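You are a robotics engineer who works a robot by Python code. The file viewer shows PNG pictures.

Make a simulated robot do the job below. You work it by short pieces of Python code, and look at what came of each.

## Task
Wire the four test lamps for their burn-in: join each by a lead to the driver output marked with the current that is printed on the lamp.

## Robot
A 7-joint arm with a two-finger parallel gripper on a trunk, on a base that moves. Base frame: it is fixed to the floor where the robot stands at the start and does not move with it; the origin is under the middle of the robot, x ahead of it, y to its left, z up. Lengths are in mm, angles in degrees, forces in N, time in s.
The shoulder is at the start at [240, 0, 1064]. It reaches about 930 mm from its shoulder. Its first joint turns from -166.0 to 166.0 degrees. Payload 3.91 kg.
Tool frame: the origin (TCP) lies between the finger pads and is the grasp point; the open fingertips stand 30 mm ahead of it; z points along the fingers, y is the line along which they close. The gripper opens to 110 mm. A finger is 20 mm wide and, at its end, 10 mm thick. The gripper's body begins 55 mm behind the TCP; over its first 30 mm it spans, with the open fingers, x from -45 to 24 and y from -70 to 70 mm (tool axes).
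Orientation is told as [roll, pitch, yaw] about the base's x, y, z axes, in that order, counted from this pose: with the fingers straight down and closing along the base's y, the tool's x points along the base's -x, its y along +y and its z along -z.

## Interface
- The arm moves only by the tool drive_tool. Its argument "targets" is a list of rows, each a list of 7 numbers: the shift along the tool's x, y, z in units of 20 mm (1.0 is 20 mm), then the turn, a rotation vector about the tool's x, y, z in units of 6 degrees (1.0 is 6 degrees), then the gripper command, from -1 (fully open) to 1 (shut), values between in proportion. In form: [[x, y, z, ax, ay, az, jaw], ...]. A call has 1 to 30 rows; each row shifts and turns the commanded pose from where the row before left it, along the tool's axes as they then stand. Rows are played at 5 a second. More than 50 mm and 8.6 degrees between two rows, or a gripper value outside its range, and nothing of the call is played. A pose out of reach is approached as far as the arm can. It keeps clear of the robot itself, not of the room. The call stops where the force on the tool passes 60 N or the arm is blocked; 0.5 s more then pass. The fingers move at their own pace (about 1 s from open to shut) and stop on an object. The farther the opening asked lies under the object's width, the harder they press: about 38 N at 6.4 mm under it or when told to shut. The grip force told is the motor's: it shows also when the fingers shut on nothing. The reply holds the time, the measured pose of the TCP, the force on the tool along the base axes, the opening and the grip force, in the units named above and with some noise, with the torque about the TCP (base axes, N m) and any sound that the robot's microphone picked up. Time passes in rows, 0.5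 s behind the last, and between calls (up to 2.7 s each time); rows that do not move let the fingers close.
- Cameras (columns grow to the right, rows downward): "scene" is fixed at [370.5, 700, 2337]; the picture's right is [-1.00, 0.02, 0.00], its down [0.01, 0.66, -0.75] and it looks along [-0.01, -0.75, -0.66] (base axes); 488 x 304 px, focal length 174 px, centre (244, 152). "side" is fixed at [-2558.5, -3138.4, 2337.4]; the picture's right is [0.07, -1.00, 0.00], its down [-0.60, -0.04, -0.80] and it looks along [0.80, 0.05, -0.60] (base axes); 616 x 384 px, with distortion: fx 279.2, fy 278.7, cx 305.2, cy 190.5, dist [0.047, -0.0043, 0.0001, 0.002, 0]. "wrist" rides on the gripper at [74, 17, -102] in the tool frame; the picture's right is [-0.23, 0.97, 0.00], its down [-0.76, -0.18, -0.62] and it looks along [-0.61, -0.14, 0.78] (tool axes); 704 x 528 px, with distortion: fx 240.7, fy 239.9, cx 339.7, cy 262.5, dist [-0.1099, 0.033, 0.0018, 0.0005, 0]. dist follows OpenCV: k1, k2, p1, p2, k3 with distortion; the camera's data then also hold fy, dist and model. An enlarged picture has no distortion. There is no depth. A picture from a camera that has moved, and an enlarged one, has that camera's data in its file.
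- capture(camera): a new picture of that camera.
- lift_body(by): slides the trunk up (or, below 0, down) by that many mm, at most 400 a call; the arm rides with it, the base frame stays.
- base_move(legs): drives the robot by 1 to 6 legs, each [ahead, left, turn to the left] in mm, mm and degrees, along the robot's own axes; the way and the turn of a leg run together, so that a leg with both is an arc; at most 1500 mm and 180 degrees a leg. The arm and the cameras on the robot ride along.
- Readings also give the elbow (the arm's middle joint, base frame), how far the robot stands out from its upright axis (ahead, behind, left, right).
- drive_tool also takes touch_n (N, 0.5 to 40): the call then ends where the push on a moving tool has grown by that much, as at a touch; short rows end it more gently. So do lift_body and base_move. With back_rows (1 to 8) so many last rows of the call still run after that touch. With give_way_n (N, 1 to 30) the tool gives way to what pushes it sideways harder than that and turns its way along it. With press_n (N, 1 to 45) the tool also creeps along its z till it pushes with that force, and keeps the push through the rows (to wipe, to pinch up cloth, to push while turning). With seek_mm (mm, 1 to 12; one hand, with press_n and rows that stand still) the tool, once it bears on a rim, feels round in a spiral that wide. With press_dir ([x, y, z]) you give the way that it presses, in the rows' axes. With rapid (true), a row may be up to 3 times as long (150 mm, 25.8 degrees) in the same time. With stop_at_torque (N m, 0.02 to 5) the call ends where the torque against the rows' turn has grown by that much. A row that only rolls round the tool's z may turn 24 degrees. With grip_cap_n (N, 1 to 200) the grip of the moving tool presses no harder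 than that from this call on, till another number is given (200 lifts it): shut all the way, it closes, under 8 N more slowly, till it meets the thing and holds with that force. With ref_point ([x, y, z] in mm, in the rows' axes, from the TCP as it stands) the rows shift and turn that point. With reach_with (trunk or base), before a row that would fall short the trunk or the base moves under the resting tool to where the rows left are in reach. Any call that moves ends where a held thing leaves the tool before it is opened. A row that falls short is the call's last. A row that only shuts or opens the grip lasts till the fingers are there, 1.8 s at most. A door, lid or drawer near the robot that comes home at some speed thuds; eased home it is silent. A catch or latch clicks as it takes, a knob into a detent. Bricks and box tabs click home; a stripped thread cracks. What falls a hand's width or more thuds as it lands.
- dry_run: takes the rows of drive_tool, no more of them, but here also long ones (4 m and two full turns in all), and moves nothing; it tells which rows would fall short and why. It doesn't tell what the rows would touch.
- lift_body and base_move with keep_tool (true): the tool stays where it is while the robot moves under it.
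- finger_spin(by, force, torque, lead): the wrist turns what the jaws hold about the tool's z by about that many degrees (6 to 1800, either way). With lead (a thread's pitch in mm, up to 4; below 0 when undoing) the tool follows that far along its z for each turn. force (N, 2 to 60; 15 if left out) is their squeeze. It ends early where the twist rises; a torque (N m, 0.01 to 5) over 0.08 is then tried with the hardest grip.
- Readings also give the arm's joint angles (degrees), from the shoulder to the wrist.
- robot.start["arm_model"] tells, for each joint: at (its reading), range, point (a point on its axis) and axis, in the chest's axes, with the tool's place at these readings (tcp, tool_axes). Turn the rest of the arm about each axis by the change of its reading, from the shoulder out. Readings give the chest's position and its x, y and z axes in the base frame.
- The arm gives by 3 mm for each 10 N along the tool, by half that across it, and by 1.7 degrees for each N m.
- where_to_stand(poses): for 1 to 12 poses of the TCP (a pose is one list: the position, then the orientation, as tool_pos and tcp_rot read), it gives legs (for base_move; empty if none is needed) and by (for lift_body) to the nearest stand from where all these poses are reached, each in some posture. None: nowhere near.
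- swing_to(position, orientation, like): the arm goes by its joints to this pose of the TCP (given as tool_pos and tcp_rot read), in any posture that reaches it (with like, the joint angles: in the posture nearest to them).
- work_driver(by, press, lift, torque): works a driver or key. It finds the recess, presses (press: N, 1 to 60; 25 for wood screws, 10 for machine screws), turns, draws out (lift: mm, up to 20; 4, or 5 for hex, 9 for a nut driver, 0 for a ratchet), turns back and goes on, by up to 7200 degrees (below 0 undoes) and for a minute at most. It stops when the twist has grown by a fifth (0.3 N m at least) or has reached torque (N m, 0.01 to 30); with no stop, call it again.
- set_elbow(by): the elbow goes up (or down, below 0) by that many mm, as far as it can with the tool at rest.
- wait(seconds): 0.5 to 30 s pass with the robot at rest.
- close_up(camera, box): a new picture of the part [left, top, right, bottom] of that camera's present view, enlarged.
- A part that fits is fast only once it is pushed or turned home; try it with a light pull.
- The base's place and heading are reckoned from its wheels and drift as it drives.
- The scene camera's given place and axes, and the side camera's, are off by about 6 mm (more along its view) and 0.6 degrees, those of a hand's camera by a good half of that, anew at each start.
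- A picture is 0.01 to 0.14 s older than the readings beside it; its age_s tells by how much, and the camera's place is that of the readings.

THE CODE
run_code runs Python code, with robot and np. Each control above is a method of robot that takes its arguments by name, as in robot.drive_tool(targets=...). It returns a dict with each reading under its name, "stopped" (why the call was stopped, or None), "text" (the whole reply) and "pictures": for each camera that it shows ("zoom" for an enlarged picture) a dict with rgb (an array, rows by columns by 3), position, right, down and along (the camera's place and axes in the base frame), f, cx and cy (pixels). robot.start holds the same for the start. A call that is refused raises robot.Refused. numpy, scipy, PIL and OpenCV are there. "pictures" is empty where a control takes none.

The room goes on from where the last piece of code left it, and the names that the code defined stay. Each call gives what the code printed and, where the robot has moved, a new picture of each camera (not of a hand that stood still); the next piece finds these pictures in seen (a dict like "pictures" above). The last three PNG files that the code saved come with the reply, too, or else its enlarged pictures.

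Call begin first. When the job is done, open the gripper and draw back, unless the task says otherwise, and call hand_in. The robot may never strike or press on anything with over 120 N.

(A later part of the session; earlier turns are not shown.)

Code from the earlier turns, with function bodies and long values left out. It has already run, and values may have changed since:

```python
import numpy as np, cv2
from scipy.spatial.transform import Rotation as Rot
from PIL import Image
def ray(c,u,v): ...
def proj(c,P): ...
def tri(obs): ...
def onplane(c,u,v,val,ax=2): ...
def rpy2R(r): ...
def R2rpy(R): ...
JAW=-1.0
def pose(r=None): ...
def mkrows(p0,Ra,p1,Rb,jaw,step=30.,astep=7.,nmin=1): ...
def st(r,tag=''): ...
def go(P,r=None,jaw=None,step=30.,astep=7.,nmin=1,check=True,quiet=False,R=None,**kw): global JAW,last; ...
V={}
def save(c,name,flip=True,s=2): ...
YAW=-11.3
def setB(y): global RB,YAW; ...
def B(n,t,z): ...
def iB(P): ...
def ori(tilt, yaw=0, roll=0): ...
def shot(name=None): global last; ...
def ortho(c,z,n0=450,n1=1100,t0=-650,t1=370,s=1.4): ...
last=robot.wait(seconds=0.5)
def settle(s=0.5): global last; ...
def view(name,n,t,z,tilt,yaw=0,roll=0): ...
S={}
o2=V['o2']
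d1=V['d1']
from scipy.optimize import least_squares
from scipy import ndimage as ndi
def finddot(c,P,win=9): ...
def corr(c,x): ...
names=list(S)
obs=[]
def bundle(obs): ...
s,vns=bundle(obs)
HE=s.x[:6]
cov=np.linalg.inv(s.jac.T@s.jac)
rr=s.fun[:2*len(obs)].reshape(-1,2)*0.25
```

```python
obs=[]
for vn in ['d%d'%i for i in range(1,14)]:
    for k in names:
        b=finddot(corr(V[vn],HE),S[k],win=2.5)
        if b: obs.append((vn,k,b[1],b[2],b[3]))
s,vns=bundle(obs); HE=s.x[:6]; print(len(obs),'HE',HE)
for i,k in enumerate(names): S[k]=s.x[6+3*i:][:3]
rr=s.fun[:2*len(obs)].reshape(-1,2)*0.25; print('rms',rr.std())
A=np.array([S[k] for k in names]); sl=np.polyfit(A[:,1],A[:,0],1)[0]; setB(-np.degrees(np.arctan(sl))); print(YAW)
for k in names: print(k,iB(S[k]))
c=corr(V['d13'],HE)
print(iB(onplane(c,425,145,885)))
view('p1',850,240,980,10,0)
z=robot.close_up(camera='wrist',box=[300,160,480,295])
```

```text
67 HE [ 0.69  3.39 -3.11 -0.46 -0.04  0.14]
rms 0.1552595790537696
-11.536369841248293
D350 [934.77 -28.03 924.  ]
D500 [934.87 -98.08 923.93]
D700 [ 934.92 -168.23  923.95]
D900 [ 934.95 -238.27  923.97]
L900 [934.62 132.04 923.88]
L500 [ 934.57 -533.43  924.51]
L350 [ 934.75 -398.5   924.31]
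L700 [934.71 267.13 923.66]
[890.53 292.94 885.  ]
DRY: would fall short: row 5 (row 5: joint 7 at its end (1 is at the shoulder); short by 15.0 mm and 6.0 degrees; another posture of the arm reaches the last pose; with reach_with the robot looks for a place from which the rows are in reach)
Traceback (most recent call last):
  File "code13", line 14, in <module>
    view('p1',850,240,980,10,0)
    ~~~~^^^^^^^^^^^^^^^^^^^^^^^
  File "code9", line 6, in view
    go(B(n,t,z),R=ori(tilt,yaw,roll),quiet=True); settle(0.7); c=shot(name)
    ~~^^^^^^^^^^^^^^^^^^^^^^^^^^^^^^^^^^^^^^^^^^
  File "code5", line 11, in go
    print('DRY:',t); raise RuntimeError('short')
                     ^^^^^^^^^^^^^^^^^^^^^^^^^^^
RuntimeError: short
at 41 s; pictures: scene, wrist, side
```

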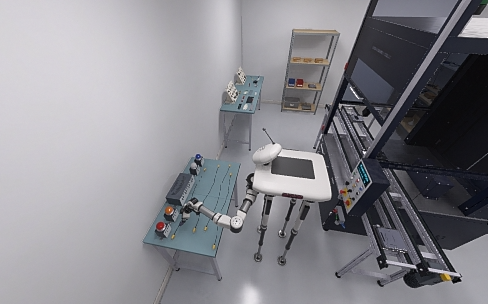

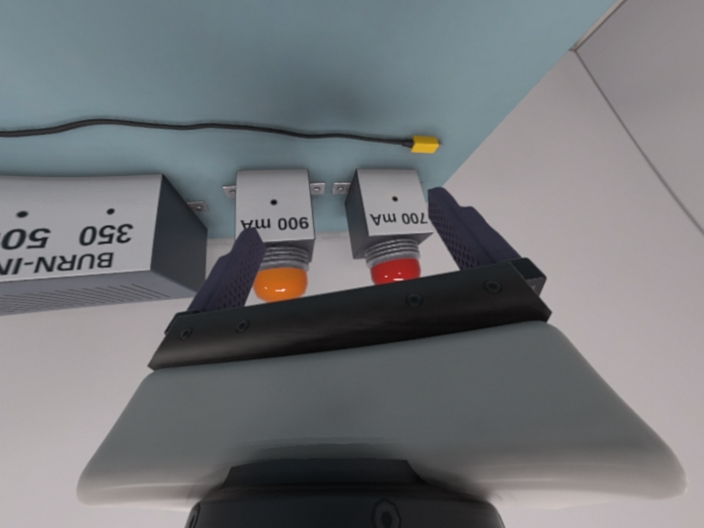

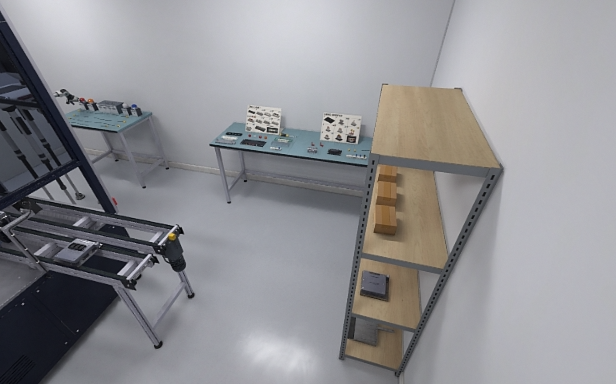

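```python
AM=robot.start['arm_model']
_at=np.array(AM['at']);_pt=np.array(AM['point']);_ax=np.array(AM['axis']);_ax=_ax/np.linalg.norm(_ax,axis=1)[:,None];QR=np.array(AM['range'])
_ta=np.array(AM['tool_axes']).T
def fk(q,r=None,full=False):
    r=r or last
    Rr=np.eye(3);p=np.zeros(3);pts=[]
    for i in range(7):
        pts.append(Rr@_pt[i]+p)
        Ri=Rot.from_rotvec(_ax[i]*np.radians(q[i]-_at[i])).as_matrix()
        p=Rr@(_pt[i]-Ri@_pt[i])+p;Rr=Rr@Ri
    C=np.array(r['chest axes']).T;c=np.array(r['chest position'])
    P=C@(Rr@np.array(AM['tcp'])+p)+c;Ro=C@Rr@_ta
    if full: return P,Ro,np.array(pts)@C.T+c
    return P,Ro
P,Ro=fk(last['joint angles']);print(P,R2rpy(Ro),last['tool_pos'],last['tcp_rot'])
def ik(P,Rt,q0,w=0.02):
    def f(q):
        p,Ro=fk(q)
        return np.concatenate([p-P,np.degrees(Rot.from_matrix(Rt.T@Ro).as_rotvec())*3,w*(q-q0)])
    s=least_squares(f,np.clip(q0,QR[:,0]+3.1,QR[:,1]-3.1),bounds=(QR[:,0]+3,QR[:,1]-3))
    return s.x,np.linalg.norm(s.fun[:6])
tests=[('L1',(890,285,905),20,90),('R1',(890,-440,905),20,-90),('L2',(740,200,905),20,90),('R2',(750,-520,905),20,-90),('L3',(640,130,905),20,90),('R3',(630,-550,905),20,-90),('L4',(560,290,905),20,90),('R4',(585,-425,905),20,-90),('red',(905,267,945),20,0),('drv',(905,-130,945),20,0),('blue',(905,-533,945),20,0)]
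for q0 in ([0,70,0,100,0,50,45],[-30,95,60,100,70,80,110],[30,95,-60,100,-70,80,0]):
  print(q0)
  for nm,P,ti,ya in tests:
    q,e=ik(B(*P),ori(ti,ya),np.array(q0,float)); print(nm,np.round(q),round(e,1),np.round(iB(fk(q,full=True)[2][3])))
```

```text
[ 847.9     3.02 1019.56] [ -0.26 -35.2    8.72] [847.6, 3.0, 1020.0] [-0.3, -35.2, 8.8]
[0, 70, 0, 100, 0, 50, 45]
L1 [ -7.  87. -91.  45. -79.  71. 140.] 0.0 [ 643.  -49. 1118.]
R1 [ -7. 116. 132.  92.  90.  24. 169.] 80.3 [ 626. -114. 1274.]
L2 [ 20.  86. -93.  99. -90.  68. 169.] 0.0 [ 640. -217. 1114.]
R2 [ -7. 105. 111.  99.  90.  46. 169.] 38.6 [ 643. -115. 1220.]
L3 [  29.   46.  -70.  124. -118.  107.  169.] 0.0 [ 543. -227.  900.]
R3 [ -5.  97. 102. 106.  90.  57. 169.] 0.8 [ 651. -127. 1176.]
L4 [ -13.   32.  -46.  117. -142.  112.  169.] 16.4 [493. -56. 849.]
R4 [-26.  94.  99. 129.  98.  61. 166.] 0.0 [ 629.   -1. 1161.]
red [  -9.   96. -102.   55.  -96.   75. -114.] 0.0 [ 639.  -36. 1170.]
drv [-46.  98.  98.  94.  98.  68. 129.] 0.0 [ 564.  104. 1188.]
blue [ 11.  95. 100.  52.  98.  76. 115.] 0.0 [ 637. -232. 1164.]
[-30, 95, 60, 100, 70, 80, 110]
L1 [-52.  89.  97.  45. 105.  82.  95.] 0.0 [ 539.  135. 1131.]
R1 [ -7. 116. 132.  92.  90.  24. 169.] 80.3 [ 626. -114. 1274.]
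L2 [-78.  94. 100.  99. 106.  87.  68.] 0.0 [ 395.  218. 1160.]
R2 [ -7. 105. 111.  99.  90.  46. 169.] 38.6 [ 643. -115. 1220.]
L3 [-89.  96. 100. 124. 107.  90.  54.] 0.0 [ 330.  230. 1172.]
R3 [ -5.  97. 101. 106.  91.  58. 169.] 0.8 [ 651. -127. 1175.]
L4 [-109.   96.  101.  116.  109.   81.   80.] 0.0 [ 206.  222. 1173.]
R4 [-27.  88.  96. 129. 100.  67. 167.] 0.0 [ 627.    3. 1122.]
red [-67.  96. 100.  68.  90.  60. 169.] 35.8 [ 461.  190. 1171.]
drv [-46.  92.  93.  94. 103.  74. 130.] 0.0 [ 564.  109. 1154.]
blue [ 11.  92.  94.  52. 104.  79. 115.] 0.0 [ 638. -230. 1148.]
[30, 95, -60, 100, -70, 80, 0]
L1 [ -7.  84. -84.  45. -86.  74. 140.] 0.0 [ 642.  -48. 1104.]
R1 [  53.   94. -104.   64. -100.   83.  -77.] 0.0 [ 534. -395. 1157.]
L2 [  19.   71.  -80.   99. -103.   83.  167.] 0.0 [ 626. -207. 1030.]
R2 [  78.  100. -107.   89. -100.   78.  -76.] 0.0 [ 401. -469. 1191.]
L3 [  29.   46.  -70.  124. -118.  107.  169.] 0.0 [ 543. -227.  900.]
R3 [  96.  105. -108.  106. -101.   72.  -77.] 0.0 [ 290. -480. 1222.]
L4 [ -13.   32.  -46.  117. -142.  112.  169.] 16.4 [493. -56. 849.]
R4 [  98.  110. -108.  129. -103.   74.  -56.] 0.0 [ 281. -471. 1255.]
red [  -9.   94.  -98.   55. -101.   77. -114.] 0.0 [ 640.  -37. 1159.]
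drv [  47.   97.  -97.   94.  -99.   69. -130.] 0.0 [ 562. -364. 1180.]
blue [  68.   96. -101.   67.  -90.   59. -169.] 39.0 [ 461. -446. 1172.]
at 41 s; pictures: none, as the robot has not moved
```

```python
FL=np.diag([-1.,-1,1])
def orf(tilt,yaw=0,roll=0): return ori(tilt,yaw,roll)@FL
tests=[('L1',(820,285,905),25,90),('R1',(820,-440,905),25,-90),('L2',(740,200,905),25,90),('R2',(750,-520,905),25,-90),('L3',(640,130,905),25,90),('R3',(630,-550,905),25,-90),('L4',(560,290,905),25,90),('R4',(585,-425,905),25,-90),('red',(905,267,945),25,0),('drv',(905,-130,945),25,0),('blue',(905,-533,945),25,0)]
for nm,P,ti,ya in tests:
    q,e=ik(B(*P),orf(ti,ya),np.array([-40,105,100,100,100,70,-40.])); print(nm,np.round(q),round(e,1),np.round(iB(fk(q,full=True)[2][3])))
def cB(c):
    c=corr(c,HE); return {**c,**{k:iB(c[k]) for k in ('position','right','down','along')}}
c=cB(V['d13'])
for nm,uv in dict(or_bl=(237,171),or_br=(308,169),or_tr=(314,238),red_bl=(357,169),red_br=(416,170),red_tr=(434,232),red_tl=(370,236),drv_b=(161,174),drv_t=(151,270)).items(): print(nm,onplane(c,*uv,934.8,0))
print('dome',onplane(c,280,302,975,0), onplane(c,280,302,965,0))
p,R=pose()
cc=corr(V['d13'],HE); cT={**cc,'position':R.T@(cc['position']-p),**{k:R.T@cc[k] for k in ('right','down','along')}}
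print('cam in tool',cT['position'])
for uv in [(80,495),(688,485),(150,368),(551,318)]: print(uv,onplane(cT,*uv,24,0))
for uv in [(243,229),(255,228),(266,249),(441,187),(429,190),(428,218)]: print(uv,onplane(cT,*uv,30,2))
zz=robot.close_up(camera='scene',box=[160,190,220,230])
zz=robot.close_up(camera='side',box=[50,82,110,120])
zz=robot.close_up(camera='wrist',box=[390,115,470,175])
```

```text
L1 [ -65.   98.  109.   72.  102.   78. -100.] 0.0 [ 469.  184. 1177.]
R1 [-19.  85.  91.  85.  84.  66.  27.] 0.0 [ 640.  -40. 1105.]
L2 [ -75.  103.  109.  101.  104.   80. -118.] 0.0 [ 411.  206. 1210.]
R2 [-12.  87.  94.  91.  88.  62.  12.] 0.0 [ 649.  -87. 1118.]
L3 [ -85.  105.  106.  126.  107.   84. -132.] 0.0 [ 352.  219. 1223.]
R3 [ -9.  91.  98. 108.  96.  58. -11.] 0.0 [ 652. -106. 1141.]
L4 [-106.  105.  107.  118.  110.   74. -107.] 0.0 [ 223.  218. 1222.]
R4 [-29.  94. 100. 131. 100.  55. -14.] 0.0 [ 622.   15. 1157.]
red [-66.  90.  91.  60.  87.  64.   8.] 0.0 [ 465.  189. 1137.]
drv [-47.  99.  99.  98. 103.  64. -55.] 0.0 [ 556.  112. 1191.]
blue [ 10.  95. 101.  58. 103.  74. -70.] 0.0 [ 640. -220. 1166.]
or_bl [934.8   93.   883.01]
or_br [934.8  170.48 882.68]
or_tr [934.8  169.42 968.03]
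red_bl [934.8  227.81 882.97]
red_br [934.8  304.21 883.18]
red_tr [934.8  305.26 968.44]
red_tl [934.8  228.51 969.36]
drv_b [934.8   13.83 882.57]
drv_t [934.8   15.75 988.86]
dome [ 975.    129.36 1023.35] [ 965.    130.04 1024.83]
cam in tool [  74.73   17.61 -105.19]
(80, 495) [ 24.   -48.02 -99.82]
(688, 485) [ 24.    51.82 -99.63]
(150, 368) [ 24.   -51.73 -74.01]
(551, 318) [ 24.    53.98 -74.32]
(243, 229) [ 10.42 -63.64  30.  ]
(255, 228) [  9.14 -55.39  30.  ]
(266, 249) [ -8.52 -55.29  30.  ]
(441, 187) [10.16 63.58 30.  ]
(429, 190) [ 9.73 56.45 30.  ]
(428, 218) [-9.4  55.51 30.  ]
at 41 s; pictures: 087_zoom.png, 088_zoom.png, 089_zoom.png
```

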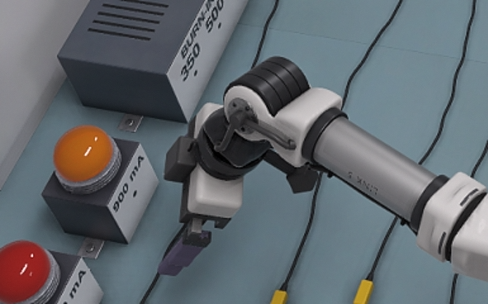

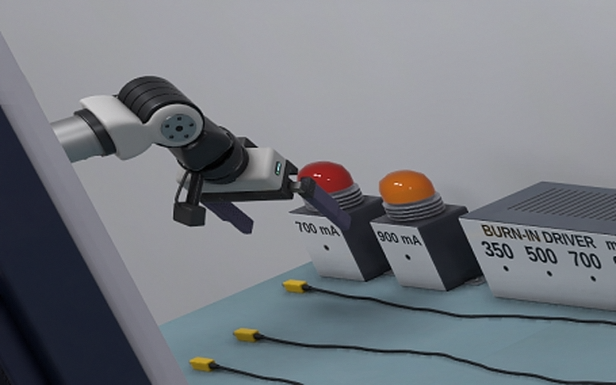

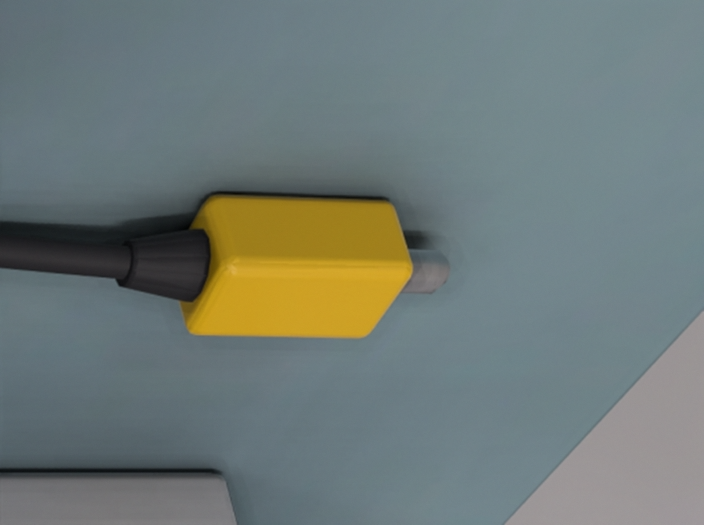

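```python
zp=zz['pictures']['zoom']; V['z1']=zp
go(B(760,150,1100),R=ori(20,20))
go(B(740,150,1100),R=ori(0,100))
go(B(740,150,1100),R=orf(10,0))
go(B(790,200,1020),R=orf(20,45))
go(B(800,250,980),R=orf(25,90)); settle(); c=shot('p1'); print(last['joint angles'],iB(last['elbow']))
```

```text
t 42.4 pos [774.1, -3.1, 1098.5] rot [0.2, -20.0, 8.5] F [0.1, 0.1, -0.6] M [0.02, 0.04, 0.01] w 109.9 ff 0.0 stop None
 t 45.2 pos [756.7, -2.1, 1100.9] rot [0.0, 0.1, 88.4] F [-0.6, -0.1, 0.1] M [-0.01, 0.0, -0.01] w 109.9 ff 0.0 stop None
 t 48.1 pos [753.3, -1.0, 1099.4] rot [0.3, 9.7, 168.4] F [0.4, -0.8, 0.3] M [-0.02, 0.04, 0.0] w 109.9 ff 0.0 stop None
 t 49.9 pos [813.8, 39.7, 1020.1] rot [0.1, 20.1, -146.5] F [-0.9, 0.1, -0.3] M [0.03, -0.02, 0.0] w 109.9 ff 0.1 stop None
 t 51.7 pos [832.7, 82.8, 980.0] rot [-0.1, 24.9, -101.6] F [0.1, 0.5, 0.2] M [-0.01, -0.05, -0.01] w 109.9 ff 0.1 stop None
[-68.2, 109.0, 108.3, 82.9, 93.3, 80.1, -103.6] [ 445.53  176.36 1245.9 ]
at 52 s; pictures: scene, wrist, side
```

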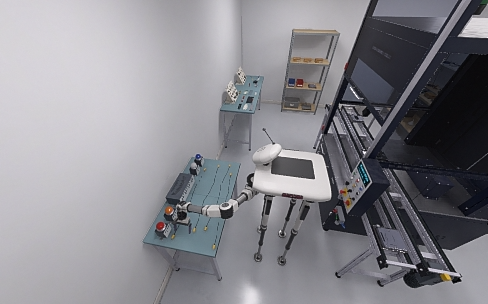

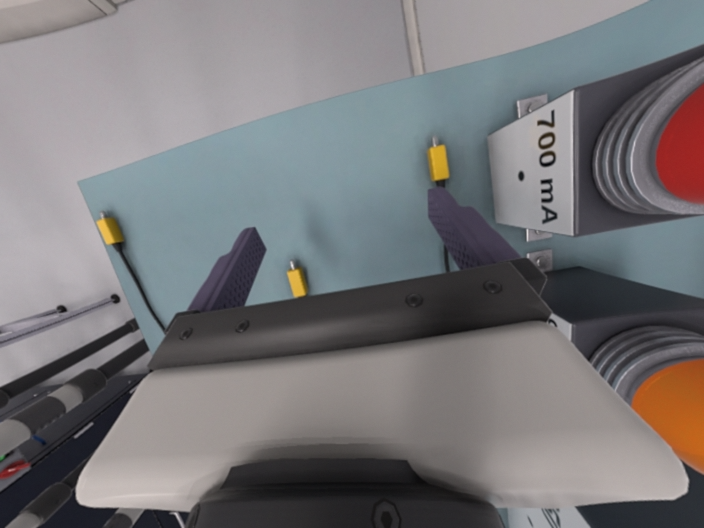

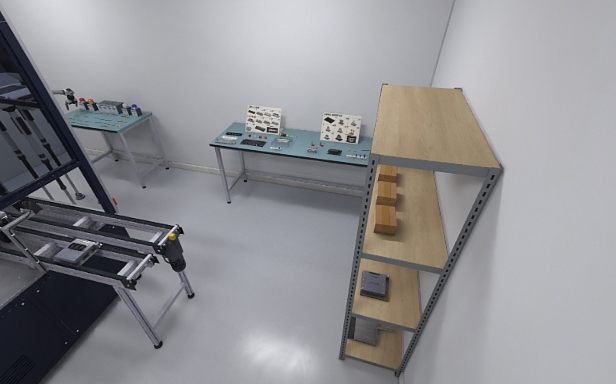

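```python
def zoomat(P,half=40,name=None):
    c=corr(shot(),HE); u,v=proj(c,P); w=half*4/3
    u=np.clip(u,w,704-w); v=np.clip(v,half,528-half)
    z=dict(robot.close_up(camera='wrist',box=[int(u-w),int(v-half),int(u+w),int(v+half)])['pictures']['zoom'])
    z['tp']=c['tp']; z['tr']=c['tr']
    if name: V[name]=z
    return z
def ymask(c):
    im=np.array(c['rgb']).astype(float); 
    return (np.minimum(im[...,0],im[...,1]*1.3)-im[...,2])/(im.sum(2)/3+20)
def ycontour(c,P,rad=None):
    y=ymask(c); lab,n=ndi.label(y>0.45); u,v=proj(c,P)
    cs=np.array(ndi.center_of_mass(y>0.45,lab,range(1,n+1))); ar=ndi.sum(y>0.45,lab,range(1,n+1))
    d=np.hypot(cs[:,1]-u,cs[:,0]-v)+1e4*(ar<25); i=np.argmin(d)
    m=ndi.binary_fill_holes(lab==i+1)
    ct=max(cv2.findContours(m.astype(np.uint8),cv2.RETR_EXTERNAL,cv2.CHAIN_APPROX_NONE)[0],key=len)[:,0,:].astype(float)
    return ct,m
SG=np.array([[a,b,c_] for a in(-1,1) for b in(-1,1) for c_ in(-1,1)],float)
def boxres(c,ct,C,Rp,dims):
    pts=proj(c,C+(SG*np.array(dims)/2)@Rp.T)
    from scipy.spatial import ConvexHull
    eq=ConvexHull(pts).equations
    sc=np.linalg.norm(C-c['position'])/c['f']
    return ((ct@eq[:,:2].T+eq[:,2]).max(1)+0.5)*sc
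def Rz(a): return Rot.from_euler('z',a,degrees=True).as_matrix()
z2=zoomat(B(885,288,890),36,'z2')
cs=[cB(V['z1']),cB(V['z2'])]
cts=[ycontour(c,np.array([885,288,890.]))[0] for c in cs]
def f(x): return np.concatenate([boxres(c,ct,x[:3],Rz(x[3]),[x[4],x[5],x[6]]) for c,ct in zip(cs,cts)])
s=least_squares(f,[885,288,890,90,30,14,14],loss='soft_l1',f_scale=0.2); print(s.x,s.fun.std())
```

```text
[885.44 288.1  889.22  89.94  26.62  12.11  10.86] 0.9170280669862784
at 52 s; pictures: 104_zoom.png
```

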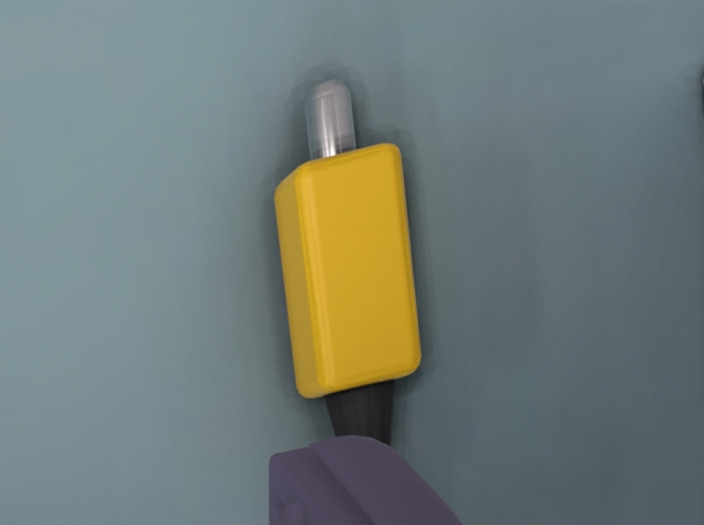

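```python
def viewf(name,n,t,z,tilt,yaw=0,roll=0):
    go(B(n,t,z),R=orf(tilt,yaw,roll),quiet=True); settle(0.7); c=shot(name)
    print(name,iB(last['tool_pos']),last['tcp_rot'],last['joint angles'],iB(last['elbow']))
    return c
go(B(800,200,1000),R=orf(30,45),jaw=0.3)
for a in [('f1',840,200,960,35,0),('f2',850,60,960,35,0),('f3',830,-60,960,30,40),('f4',850,-130,950,40,0),('f5',830,-200,960,30,-40),('f6',850,-320,950,40,0),('f7',850,-465,950,35,0),('f8',810,-420,970,25,-70)]:
    try: viewf(*a)
    except RuntimeError: print('skip',a)
Image.fromarray(np.vstack([np.hstack([V['f1']['rgb'],V['f3']['rgb']]),np.hstack([V['f4']['rgb'],V['f7']['rgb']])])).save('a.png')
```

```text
t 54.1 pos [826.2, 34.4, 1000.0] rot [-0.3, 30.3, -146.2] F [0.8, -0.1, -0.2] M [0.01, 0.0, 0.0] w 38.6 ff 0.0 stop None
f1 [837.86 201.84 960.9 ] [0.3, 35.2, 168.7] [-83.5, 96.8, 98.6, 93.8, 90.7, 46.4, -12.4] [ 364.54  224.13 1179.2 ]
f2 [851.18  58.1  957.3 ] [-0.4, 35.1, 168.0] [-75.2, 100.4, 100.4, 107.8, 106.2, 48.2, -41.2] [ 411.39  209.61 1201.9 ]
f3 [829.55 -58.48 963.7 ] [0.0, 29.8, -151.7] [-55.2, 103.0, 99.2, 112.1, 111.2, 80.6, -100.4] [ 520.6   142.09 1220.  ]
f4 [ 849.33 -129.87  948.4 ] [-0.1, 39.8, 168.6] [-56.5, 101.2, 102.9, 118.2, 126.6, 58.1, -77.0] [ 514.38  148.06 1205.3 ]
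f5 [ 830.53 -201.78  963.7 ] [0.1, 30.3, 128.7] [-53.5, 104.7, 100.6, 111.9, 90.5, 46.1, -21.0] [ 529.4   133.47 1227.2 ]
f6 [ 850.6  -316.58  945.7 ] [0.0, 39.9, 168.2] [-28.3, 102.3, 105.4, 110.2, 125.9, 68.6, -93.6] [ 615.2    10.14 1211.4 ]
f7 [ 847.7 -466.9  949.1] [-0.2, 35.3, 168.6] [-5.8, 99.6, 103.5, 90.7, 116.8, 75.1, -91.8] [ 648.26 -122.33 1195.6 ]
f8 [ 812.38 -418.38  972.3 ] [0.3, 25.0, 98.6] [-24.3, 96.1, 93.3, 95.5, 84.2, 61.2, -0.5] [ 627.37  -11.97 1178.  ]
at 73 s; pictures: scene, wrist, side, a.png
```

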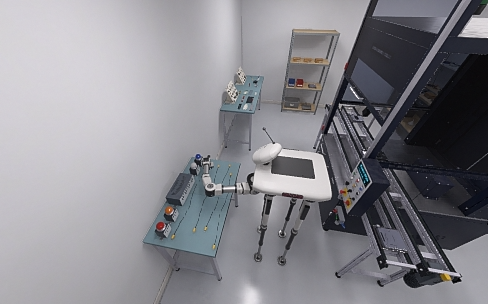

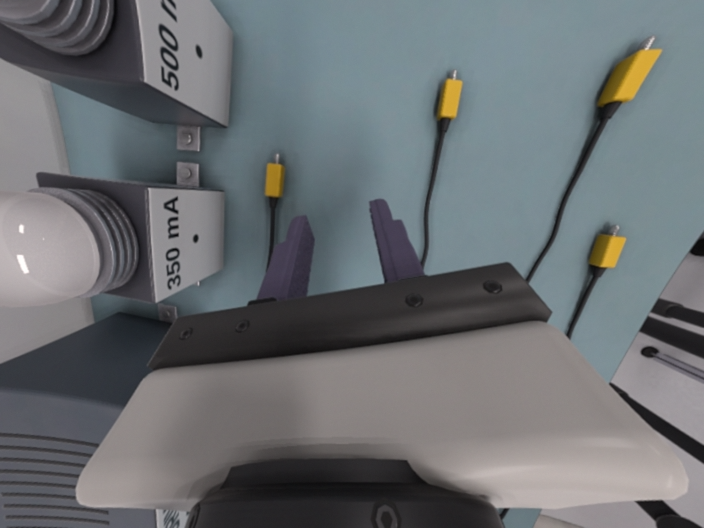

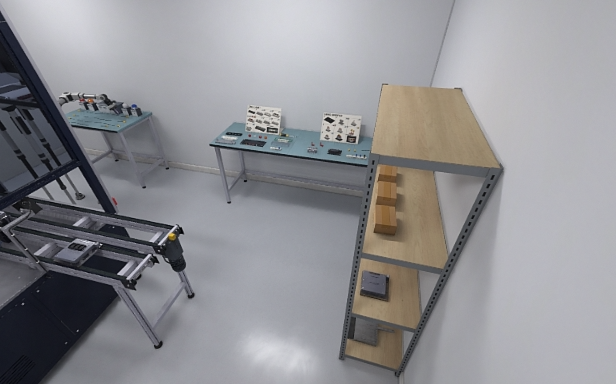

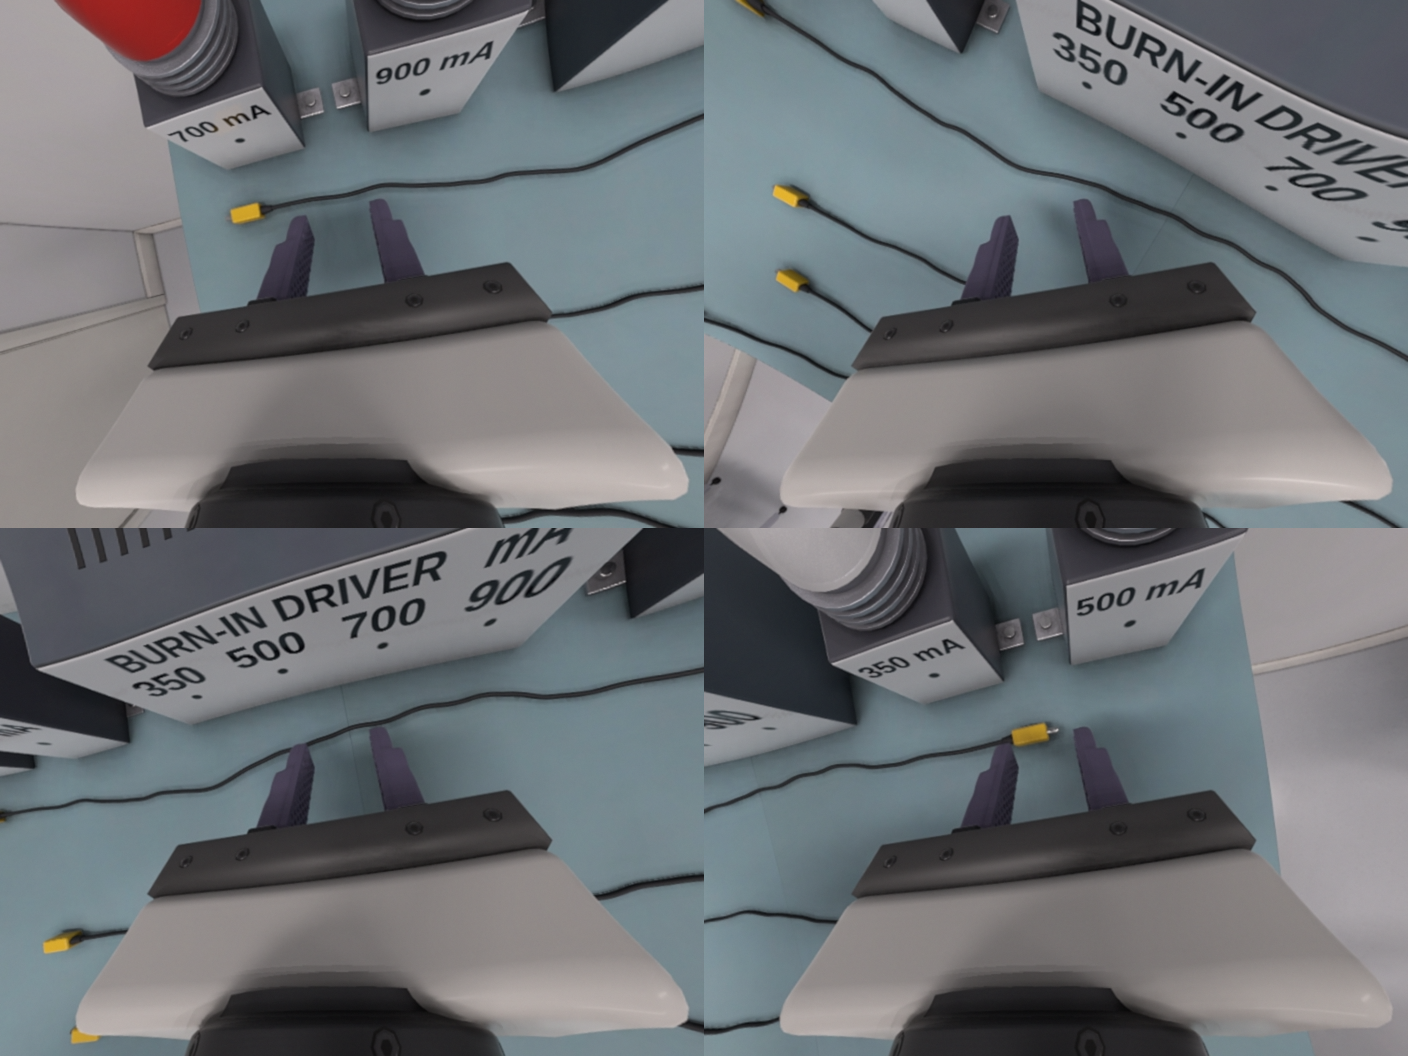

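```python
obs=[]
for vn in ['d%d'%i for i in range(1,14)]+['f%d'%i for i in range(1,9)]+['p1']:
    for k in names:
        b=finddot(corr(V[vn],HE),S[k],win=2.5 if vn[0]=='d' else 5)
        if b: obs.append((vn,k,b[1],b[2],b[3]))
s,vns=bundle(obs); HE=s.x[:6]; print(len(obs),'HE',HE)
cov=np.linalg.inv(s.jac.T@s.jac); print(np.sqrt(np.diag(cov))[:12])
for i,k in enumerate(names): S[k]=s.x[6+3*i:][:3]
rr=s.fun[:2*len(obs)].reshape(-1,2)*0.25; print('rms',rr.std(),[(o[:2],r) for o,r in zip(obs,rr) if np.abs(r).max()>0.6])
A=np.array([S[k] for k in names]); sl=np.polyfit(A[:,1],A[:,0],1)[0]; setB(-np.degrees(np.arctan(sl))); print(YAW)
for k in names: print(k,iB(S[k]))
c=cB(V['d13'])
for nm,uv in dict(or_bl=(237,171),or_br=(308,169),red_bl=(357,169),drv_b=(161,174)).items(): print(nm,onplane(c,*uv,iB(S['L900'])[0],0))
cs=[cB(V['z1']),cB(V['z2'])]
cts=[ycontour(c,np.array([885,288,890.]))[0] for c in cs]
cts=[cv2.convexHull(ct.astype(np.float32))[:,0,:] for ct in cts]
def hullpts(ct,n=120):
    h=cv2.convexHull(ct.astype(np.float32))[:,0,:].astype(float); h=np.vstack([h,h[:1]])
    d=np.r_[0,np.cumsum(np.linalg.norm(np.diff(h,axis=0),axis=1))]; s_=np.linspace(0,d[-1],n,endpoint=False)
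    return np.stack([np.interp(s_,d,h[:,0]),np.interp(s_,d,h[:,1])],1)
cts=[hullpts(ct) for ct in cts]
def rboxres(c,ct,C,Rp,dims,r=1.3):
    pts=proj(c,C+(SG*(np.array(dims)/2-r))@Rp.T)
    h=cv2.convexHull(pts.astype(np.float32))
    q=C-c['position']; sc=(q@c['along'])/c['f']
    hh=h[:,0,:].astype(float); idx=[np.argmin(np.linalg.norm(pts-a,axis=1)) for a in hh]; hh=pts[idx]
    a=hh;b=np.roll(hh,-1,0);e=b-a
    tt=np.clip(((ct[:,None]-a)*e).sum(2)/(e*e).sum(1),0,1); d=np.linalg.norm(ct[:,None]-a-tt[...,None]*e,axis=2).min(1)
    ins=np.array([cv2.pointPolygonTest(h,(float(p[0]),float(p[1])),False)>0 for p in ct])
    return (np.where(ins,-d,d)+0.5)*sc-r
def f(x): return np.concatenate([rboxres(c,ct,x[:3],Rz(x[3]),[x[4],x[5],x[6]]) for c,ct in zip(cs,cts)])
s=least_squares(f,[885,288,890,90,28,13,13],loss='soft_l1',f_scale=0.2); print(s.x,s.fun.std())
c=cs[1]; print('tip',onplane(c,329,80,s.x[2]),onplane(c,307,120,s.x[2]),onplane(c,354,120,s.x[2]))
```

```text
88 HE [-0.29  2.74 -3.7  -0.35  0.04  0.18]
[0.22 0.47 0.5  0.11 0.05 0.05 0.35 0.24 0.55 0.35 0.22 0.56]
rms 0.14252111013898947 [(('d2', 'D350'), array([ 1.66, -0.39]))]
-11.428874400154342
D350 [933.45 -29.91 923.3 ]
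D500 [ 933.54 -100.01  923.1 ]
D700 [ 933.55 -170.23  923.02]
D900 [ 933.55 -240.33  922.92]
L900 [933.24 129.99 923.57]
L500 [ 933.22 -536.13  922.8 ]
L350 [ 933.35 -400.74  922.96]
L700 [933.32 264.8  923.6 ]
or_bl [933.24  90.87 882.65]
or_br [933.24 168.05 882.41]
red_bl [933.24 225.15 882.77]
drv_b [933.24  11.98 882.13]
[886.92 288.04 886.21  89.95  27.67  12.9   12.48] 0.5125920656131073
tip [887.36 311.64 886.21] [884.2  307.7  886.21] [889.81 306.35 886.21]
at 73 s; pictures: none, as the robot has not moved
```

```python
ZT=882.5; PD=[28.,13.,13.]
def fitplug(c,P0,yaw0):
    c=cB(c); ct,m=ycontour(c,np.array([P0[0],P0[1],ZT+6.5])); ct=hullpts(ct)
    cy,cx=ndi.center_of_mass(m); P=onplane(c,cx,cy,ZT+6.5)
    best=None
    for dy in (0,-30,30):
        s=least_squares(lambda x: rboxres(c,ct,np.array([x[0],x[1],ZT+6.5]),Rz(x[2]),PD),[P[0],P[1],yaw0+dy],loss='soft_l1',f_scale=0.3)
        if best is None or s.cost<best.cost: best=s
    return best.x,round(float(best.fun.std()),2),round(float(best.fun.mean()),2)
for P in [(885,-440),(750,-520),(630,-550),(585,-425)]: print(fitplug(V['f8'],P,-90))
print(fitplug(V['f7'],(885,-440),-90))
for vn in ('z1','z2','p1','f1'): print(vn,fitplug(V[vn],(885,288),90))
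for i in range(5):
    settle(); c=shot(); print(last['t'],last['tool_pos'],last['tcp_rot'],c['position'],c['along'].tolist(),last['force'])
```

```text
(array([ 882.06, -453.58,  -89.26]), 0.45, -0.23)
(array([ 748.73, -534.07,  -90.89]), 0.46, -0.55)
(array([ 627.54, -560.57,  -93.2 ]), 0.52, -0.39)
(array([ 585.51, -437.65,  -85.96]), 0.35, -0.19)
(array([ 882.48, -455.32,  -90.59]), 0.29, -0.18)
z1 (array([884.3 , 284.72,  87.29]), 0.43, -0.54)
z2 (array([885.93, 288.04,  89.99]), 0.12, -0.25)
p1 (array([885.91, 288.12,  89.06]), 0.38, -0.07)
f1 (array([885.81, 287.16,  88.89]), 0.58, -0.47)
73.7 [712.3, -572.4, 972.3] [0.3, 25.0, 98.6] [ 699.7 -598.3 1094.5] [0.1047, 0.2388, -0.9654] [-0.7, 0.2, 0.0]
74.2 [712.3, -572.4, 972.3] [0.3, 25.0, 98.6] [ 699.7 -598.3 1094.5] [0.1047, 0.2388, -0.9654] [0.1, -0.2, -0.3]
74.7 [712.3, -572.4, 972.3] [0.3, 25.0, 98.6] [ 699.7 -598.3 1094.5] [0.1047, 0.2388, -0.9654] [0.3, 0.5, 0.0]
75.2 [712.3, -572.4, 972.3] [0.3, 25.0, 98.6] [ 699.7 -598.3 1094.5] [0.1047, 0.2388, -0.9654] [0.1, -0.4, -1.3]
75.7 [712.3, -572.4, 972.3] [0.3, 25.0, 98.6] [ 699.7 -598.3 1094.5] [0.1047, 0.2388, -0.9654] [1.4, 0.3, 0.1]
at 76 s; pictures: scene, wrist, side
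```

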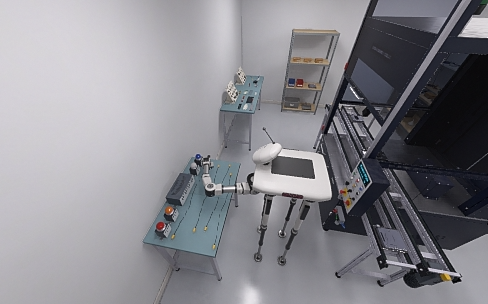

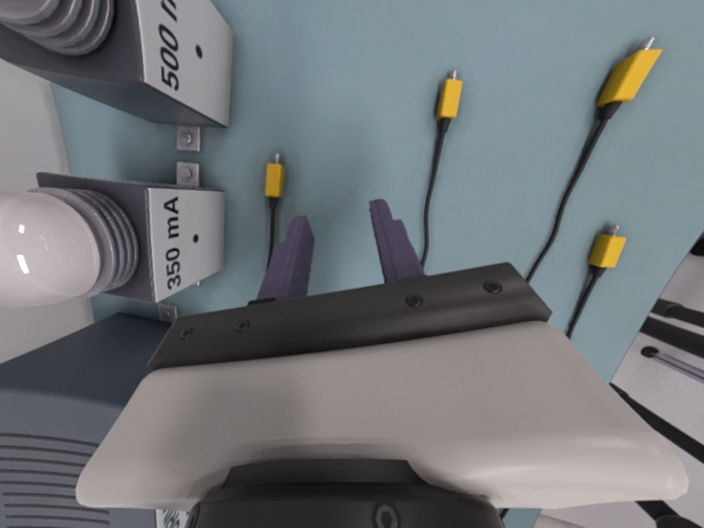

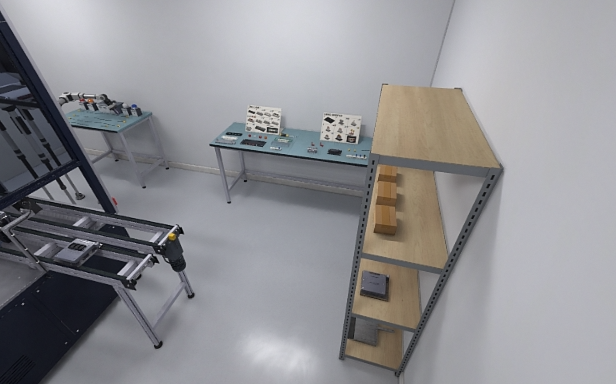

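```python
def tip2tcp(Pb,R): return B(*Pb)-30*R[:,2]
def tipB(r=None):
    p,R=pose(r); return iB(p+30*R[:,2])
def fine(P,R,tol=0.4,atol=0.25,it=4,**kw):
    global last
    for i in range(it):
        p,Ra=pose()
        e=np.linalg.norm(p-P); a=np.degrees(np.linalg.norm(Rot.from_matrix(Ra.T@R).as_rotvec()))
        if e<tol and a<atol: break
        rows=mkrows(p,Ra,np.array(P,float),R,JAW,step=10)+[[0,0,0,0,0,0,JAW]]*2
        last=robot.drive_tool(targets=rows,**kw)
        if last['stopped']: print('STOP',last['stopped']); break
    p,Ra=pose()
    return np.round(iB(p-P),2),round(float(np.degrees(np.linalg.norm(Rot.from_matrix(Ra.T@R).as_rotvec()))),2)
def rel(d,step=10.,jaw=None,still=0,**kw):
    global last,JAW
    if jaw is not None: JAW=jaw
    p,R=pose(); rows=mkrows(p,R,p+B(*d),R,JAW,step=step)+[[0,0,0,0,0,0,JAW]]*still
    last=robot.drive_tool(targets=rows,**kw); sb(); return last
def sb(tag=''):
    print(tag,'t',last['t'],'tip',tipB(),'rot',last['tcp_rot'],'F',iB(last['force']),'M',iB(last['moment']),'w',last['grip_width'],'ff',last['finger_force'],'stop',last['stopped'],[ (k,v) for k,v in last.items() if 'sound' in k or 'hear' in k])
R=orf(25,0)
go(tip2tcp((860,-454,940),R),R=R,jaw=1.0,quiet=True)
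go(tip2tcp((913,-454,925),R),R=R,step=15,quiet=True); print(fine(tip2tcp((913,-454,925),R),R)); sb()
rel((0,0,-28),step=7,touch_n=4)
rel((0,0,-14),step=1,touch_n=3); print(last['text'])
```

```text
(array([1.21, 0.04, 0.71]), 0.32)
 t 82.2 tip [ 914.16 -453.86  925.69] rot [-0.3, 24.9, 168.3] F [0.43 0.39 0.1 ] M [-0.    0.02 -0.01] w 0.0 ff 29.4 stop None []
 t 83.7 tip [ 914.26 -455.76  897.39] rot [-0.5, 24.9, 168.4] F [0.1  0.53 0.1 ] M [-0.01  0.01 -0.01] w 0.0 ff 30.1 stop None []
 t 87.0 tip [ 915.11 -456.53  883.89] rot [-0.3, 24.9, 168.3] F [0.51 0.   0.4 ] M [ 0.01 -0.02 -0.01] w 0.0 ff 29.6 stop None []
t: 87.0
tool_pos: [794.1, -626.4, 911.1]
tcp_rot: [-0.3, 24.9, 168.3]
force: [0.5, -0.1, 0.4]
moment: [0.01, -0.02, -0.01]
grip_width: 0.0
finger_force: 29.6
joint angles: [-2.6, 96.8, 106.5, 72.9, 103.2, 68.5, -75.1]
elbow: [607.7, -271.0, 1175.2]
joints allow a turn about the tool's z of: [240.0, -100.0]
trunk travel left (down, up): [-659.0, 23.0]
robot x, y, heading: [26.0, -136.8, -11.0]
stands out: [894.0, 340.0, 340.0, 386.0]
chest position: [161.6, -164.2, 1143.5]
chest axes: [[0.981, -0.1942, 0.0001], [0.1942, 0.981, 0.0], [-0.0001, 0.0001, 1.0]]
at 87 s; pictures: scene, wrist, side
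```

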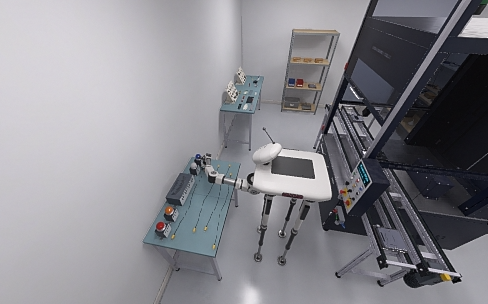

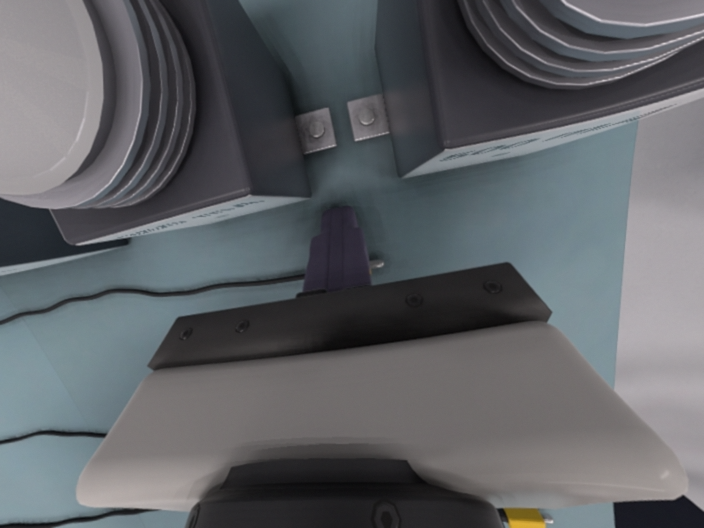

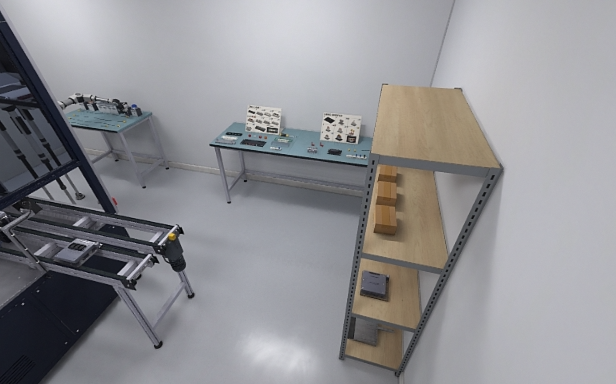

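```python
rel((0,0,-8),step=0.7,touch_n=3); print(last['text'])
settle(); sb()
z=robot.close_up(camera='scene',box=[180,150,220,180])
```

```text
t 88.3 tip [ 914.99 -456.43  883.89] rot [-0.3, 24.9, 168.4] F [-0.28  0.35 -0.2 ] M [ 0.01 -0.01  0.  ] w 0.0 ff 29.7 stop stopped in row 4: the force on the tool changed by as much as was asked; the commanded pose now lies on the row's line, as far along as the tool got []
t: 88.3
tool_pos: [794.0, -626.3, 911.1]
tcp_rot: [-0.3, 24.9, 168.4]
force: [-0.2, 0.4, -0.2]
moment: [0.01, -0.01, 0.0]
grip_width: 0.0
finger_force: 29.7
joint angles: [-2.6, 96.8, 106.5, 72.9, 103.2, 68.6, -75.1]
elbow: [607.7, -271.0, 1175.2]
joints allow a turn about the tool's z of: [240.0, -100.0]
trunk travel left (down, up): [-658.0, 25.0]
robot x, y, heading: [26.0, -136.7, -11.0]
stands out: [894.0, 340.0, 340.0, 386.0]
chest position: [161.7, -164.2, 1143.4]
chest axes: [[0.981, -0.1942, 0.0], [0.1942, 0.981, 0.0], [0.0, 0.0, 1.0]]
stopped in row 4: the force on the tool changed by as much as was asked; the commanded pose now lies on the row's line, as far along as the tool got
 t 88.8 tip [ 914.22 -455.18  882.99] rot [-0.3, 24.9, 168.3] F [1.31 0.06 0.7 ] M [-0.02  0.01  0.  ] w 0.0 ff 29.3 stop None []
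at 89 s; pictures: scene, wrist, side, 164_zoom.png
```

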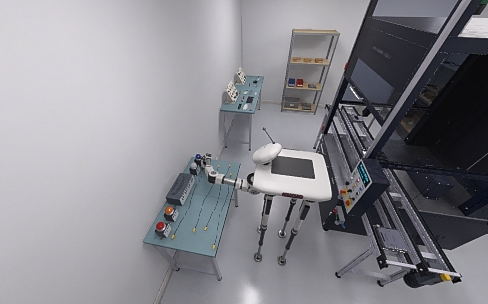

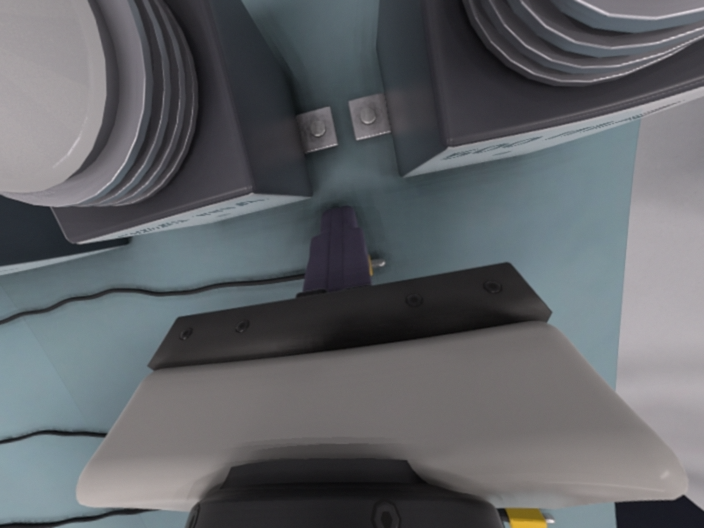

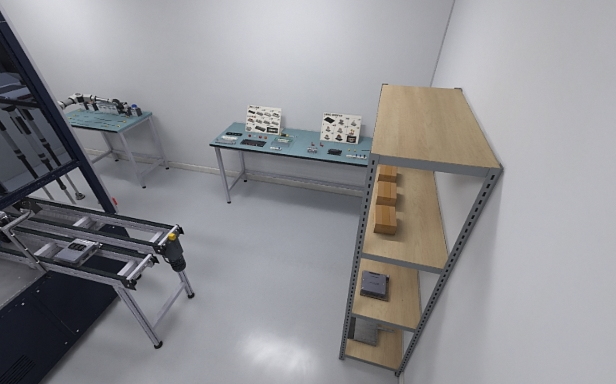

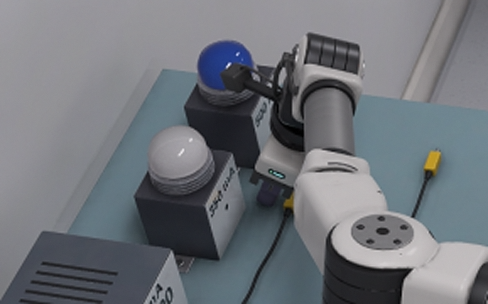

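```python
rel((0,0,3),step=3,still=1)
rel((-72,0,0),step=6,touch_n=8)
rel((8,0,4),step=5); rel((0,0,70),step=15)
R=orf(25,0)
go(tip2tcp((850,286,960),R),R=R,quiet=True)
go(tip2tcp((912,286,930),R),R=R,step=15,quiet=True); print(fine(tip2tcp((913,286,930),R),R,tol=1,it=2)); sb()
c=shot(); print(last['joint angles'])
```

```text
t 89.3 tip [ 914.24 -454.26  885.89] rot [-0.3, 24.9, 168.3] F [ 0.55 -0.7   0.2 ] M [-0.02 -0.01 -0.02] w 0.0 ff 29.7 stop None []
 t 92.6 tip [ 843.94 -453.48  886.61] rot [-0.3, 25.0, 168.3] F [ 0.73 -0.57  1.8 ] M [ 0.02 -0.04 -0.04] w 0.0 ff 29.4 stop None []
 t 93.3 tip [ 850.77 -452.7   890.59] rot [-0.3, 24.9, 168.3] F [ 0.26 -0.25  0.  ] M [ 0.02  0.01 -0.02] w 0.0 ff 29.4 stop None []
 t 94.8 tip [ 850.72 -453.94  959.69] rot [-0.3, 24.9, 168.3] F [-0.45 -0.3   1.  ] M [-0.03  0.01 -0.01] w 0.0 ff 28.8 stop None []
(array([-1.11,  0.26,  0.61]), 0.21)
 t 103.4 tip [911.93 286.16 930.63] rot [0.2, 25.1, 168.6] F [-0.57  0.29 -0.1 ] M [ 0.01 -0.03 -0.04] w 0.0 ff 29.4 stop None []
[-66.2, 92.7, 95.0, 56.1, 79.7, 62.9, 12.0]
at 103 s; pictures: scene, wrist, side
```

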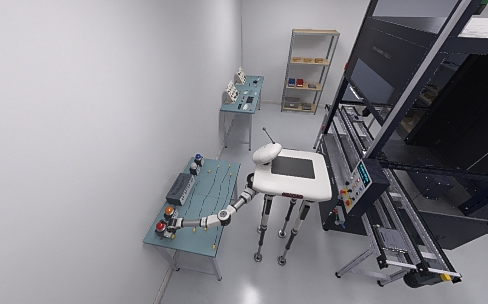

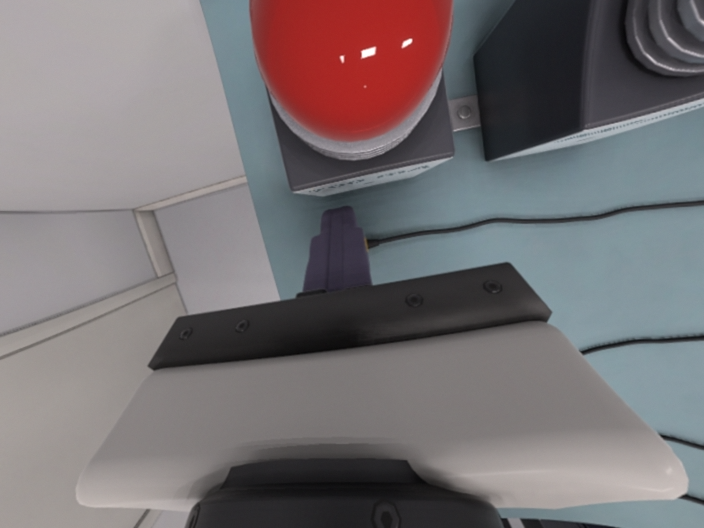

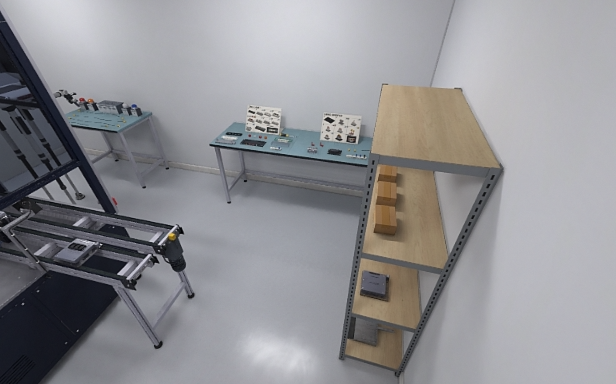

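```python
rel((2.5,-1,-38),step=7,touch_n=4)
rel((0,0,-12),step=1,touch_n=3)
settle(); sb()
if tipB()[2]<886.5:
    rel((0,0,3),step=3,still=1)
    rel((-76,0,0),step=6,touch_n=8)
    rel((8,0,4),step=5); rel((0,0,70),step=15)
    R=orf(25,90)
    go(tip2tcp((825,255,945),R),R=R,jaw=0.4,quiet=True); settle(); sb()
    z=zoomat(B(828,288,889),50); print(fitplug(z,(828,288),90))
```

```text
t 105.3 tip [915.13 284.46 892.83] rot [0.2, 25.1, 168.6] F [ 0.33 -0.14 -0.2 ] M [ 0.01 -0.01  0.  ] w 0.0 ff 29.2 stop None []
 t 108.2 tip [914.68 284.67 883.93] rot [0.2, 25.1, 168.6] F [0.53 0.41 0.7 ] M [-0.03  0.    0.01] w 0.0 ff 29.8 stop stopped in row 12: the force on the tool changed by as much as was asked; the commanded pose now lies on the row's line, as far along as the tool got []
 t 108.7 tip [914.68 284.67 883.93] rot [0.2, 25.1, 168.6] F [ 0.94 -0.12 -0.1 ] M [ 0.    0.   -0.01] w 0.0 ff 29.1 stop None []
 t 109.1 tip [914.82 284.5  887.43] rot [0.2, 25.1, 168.6] F [ 0.24 -0.67 -0.2 ] M [-0.02 -0.   -0.02] w 0.0 ff 29.5 stop None []
 t 112.7 tip [837.61 284.96 886.33] rot [0.1, 25.1, 168.6] F [-0.28  0.35  0.7 ] M [ 0.02 -0.02  0.05] w 0.0 ff 29.9 stop None []
 t 113.3 tip [846.75 284.61 889.53] rot [0.2, 25.1, 168.6] F [0.19 0.55 0.2 ] M [ 0.04  0.01 -0.01] w 0.0 ff 29.2 stop None []
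 t 114.8 tip [848.47 286.18 959.43] rot [0.2, 25.1, 168.6] F [0.06 0.22 1.4 ] M [-0.    0.02  0.  ] w 0.0 ff 29.6 stop None []
 t 118.2 tip [822.53 254.31 946.89] rot [-0.1, 24.9, -101.7] F [-0.53  0.1  -0.2 ] M [ 0.   -0.01 -0.02] w 32.8 ff 0.0 stop None []
(array([818.46, 276.79, 120.28]), 0.13, -0.25)
at 118 s; pictures: scene, wrist, side, 189_zoom.png
```

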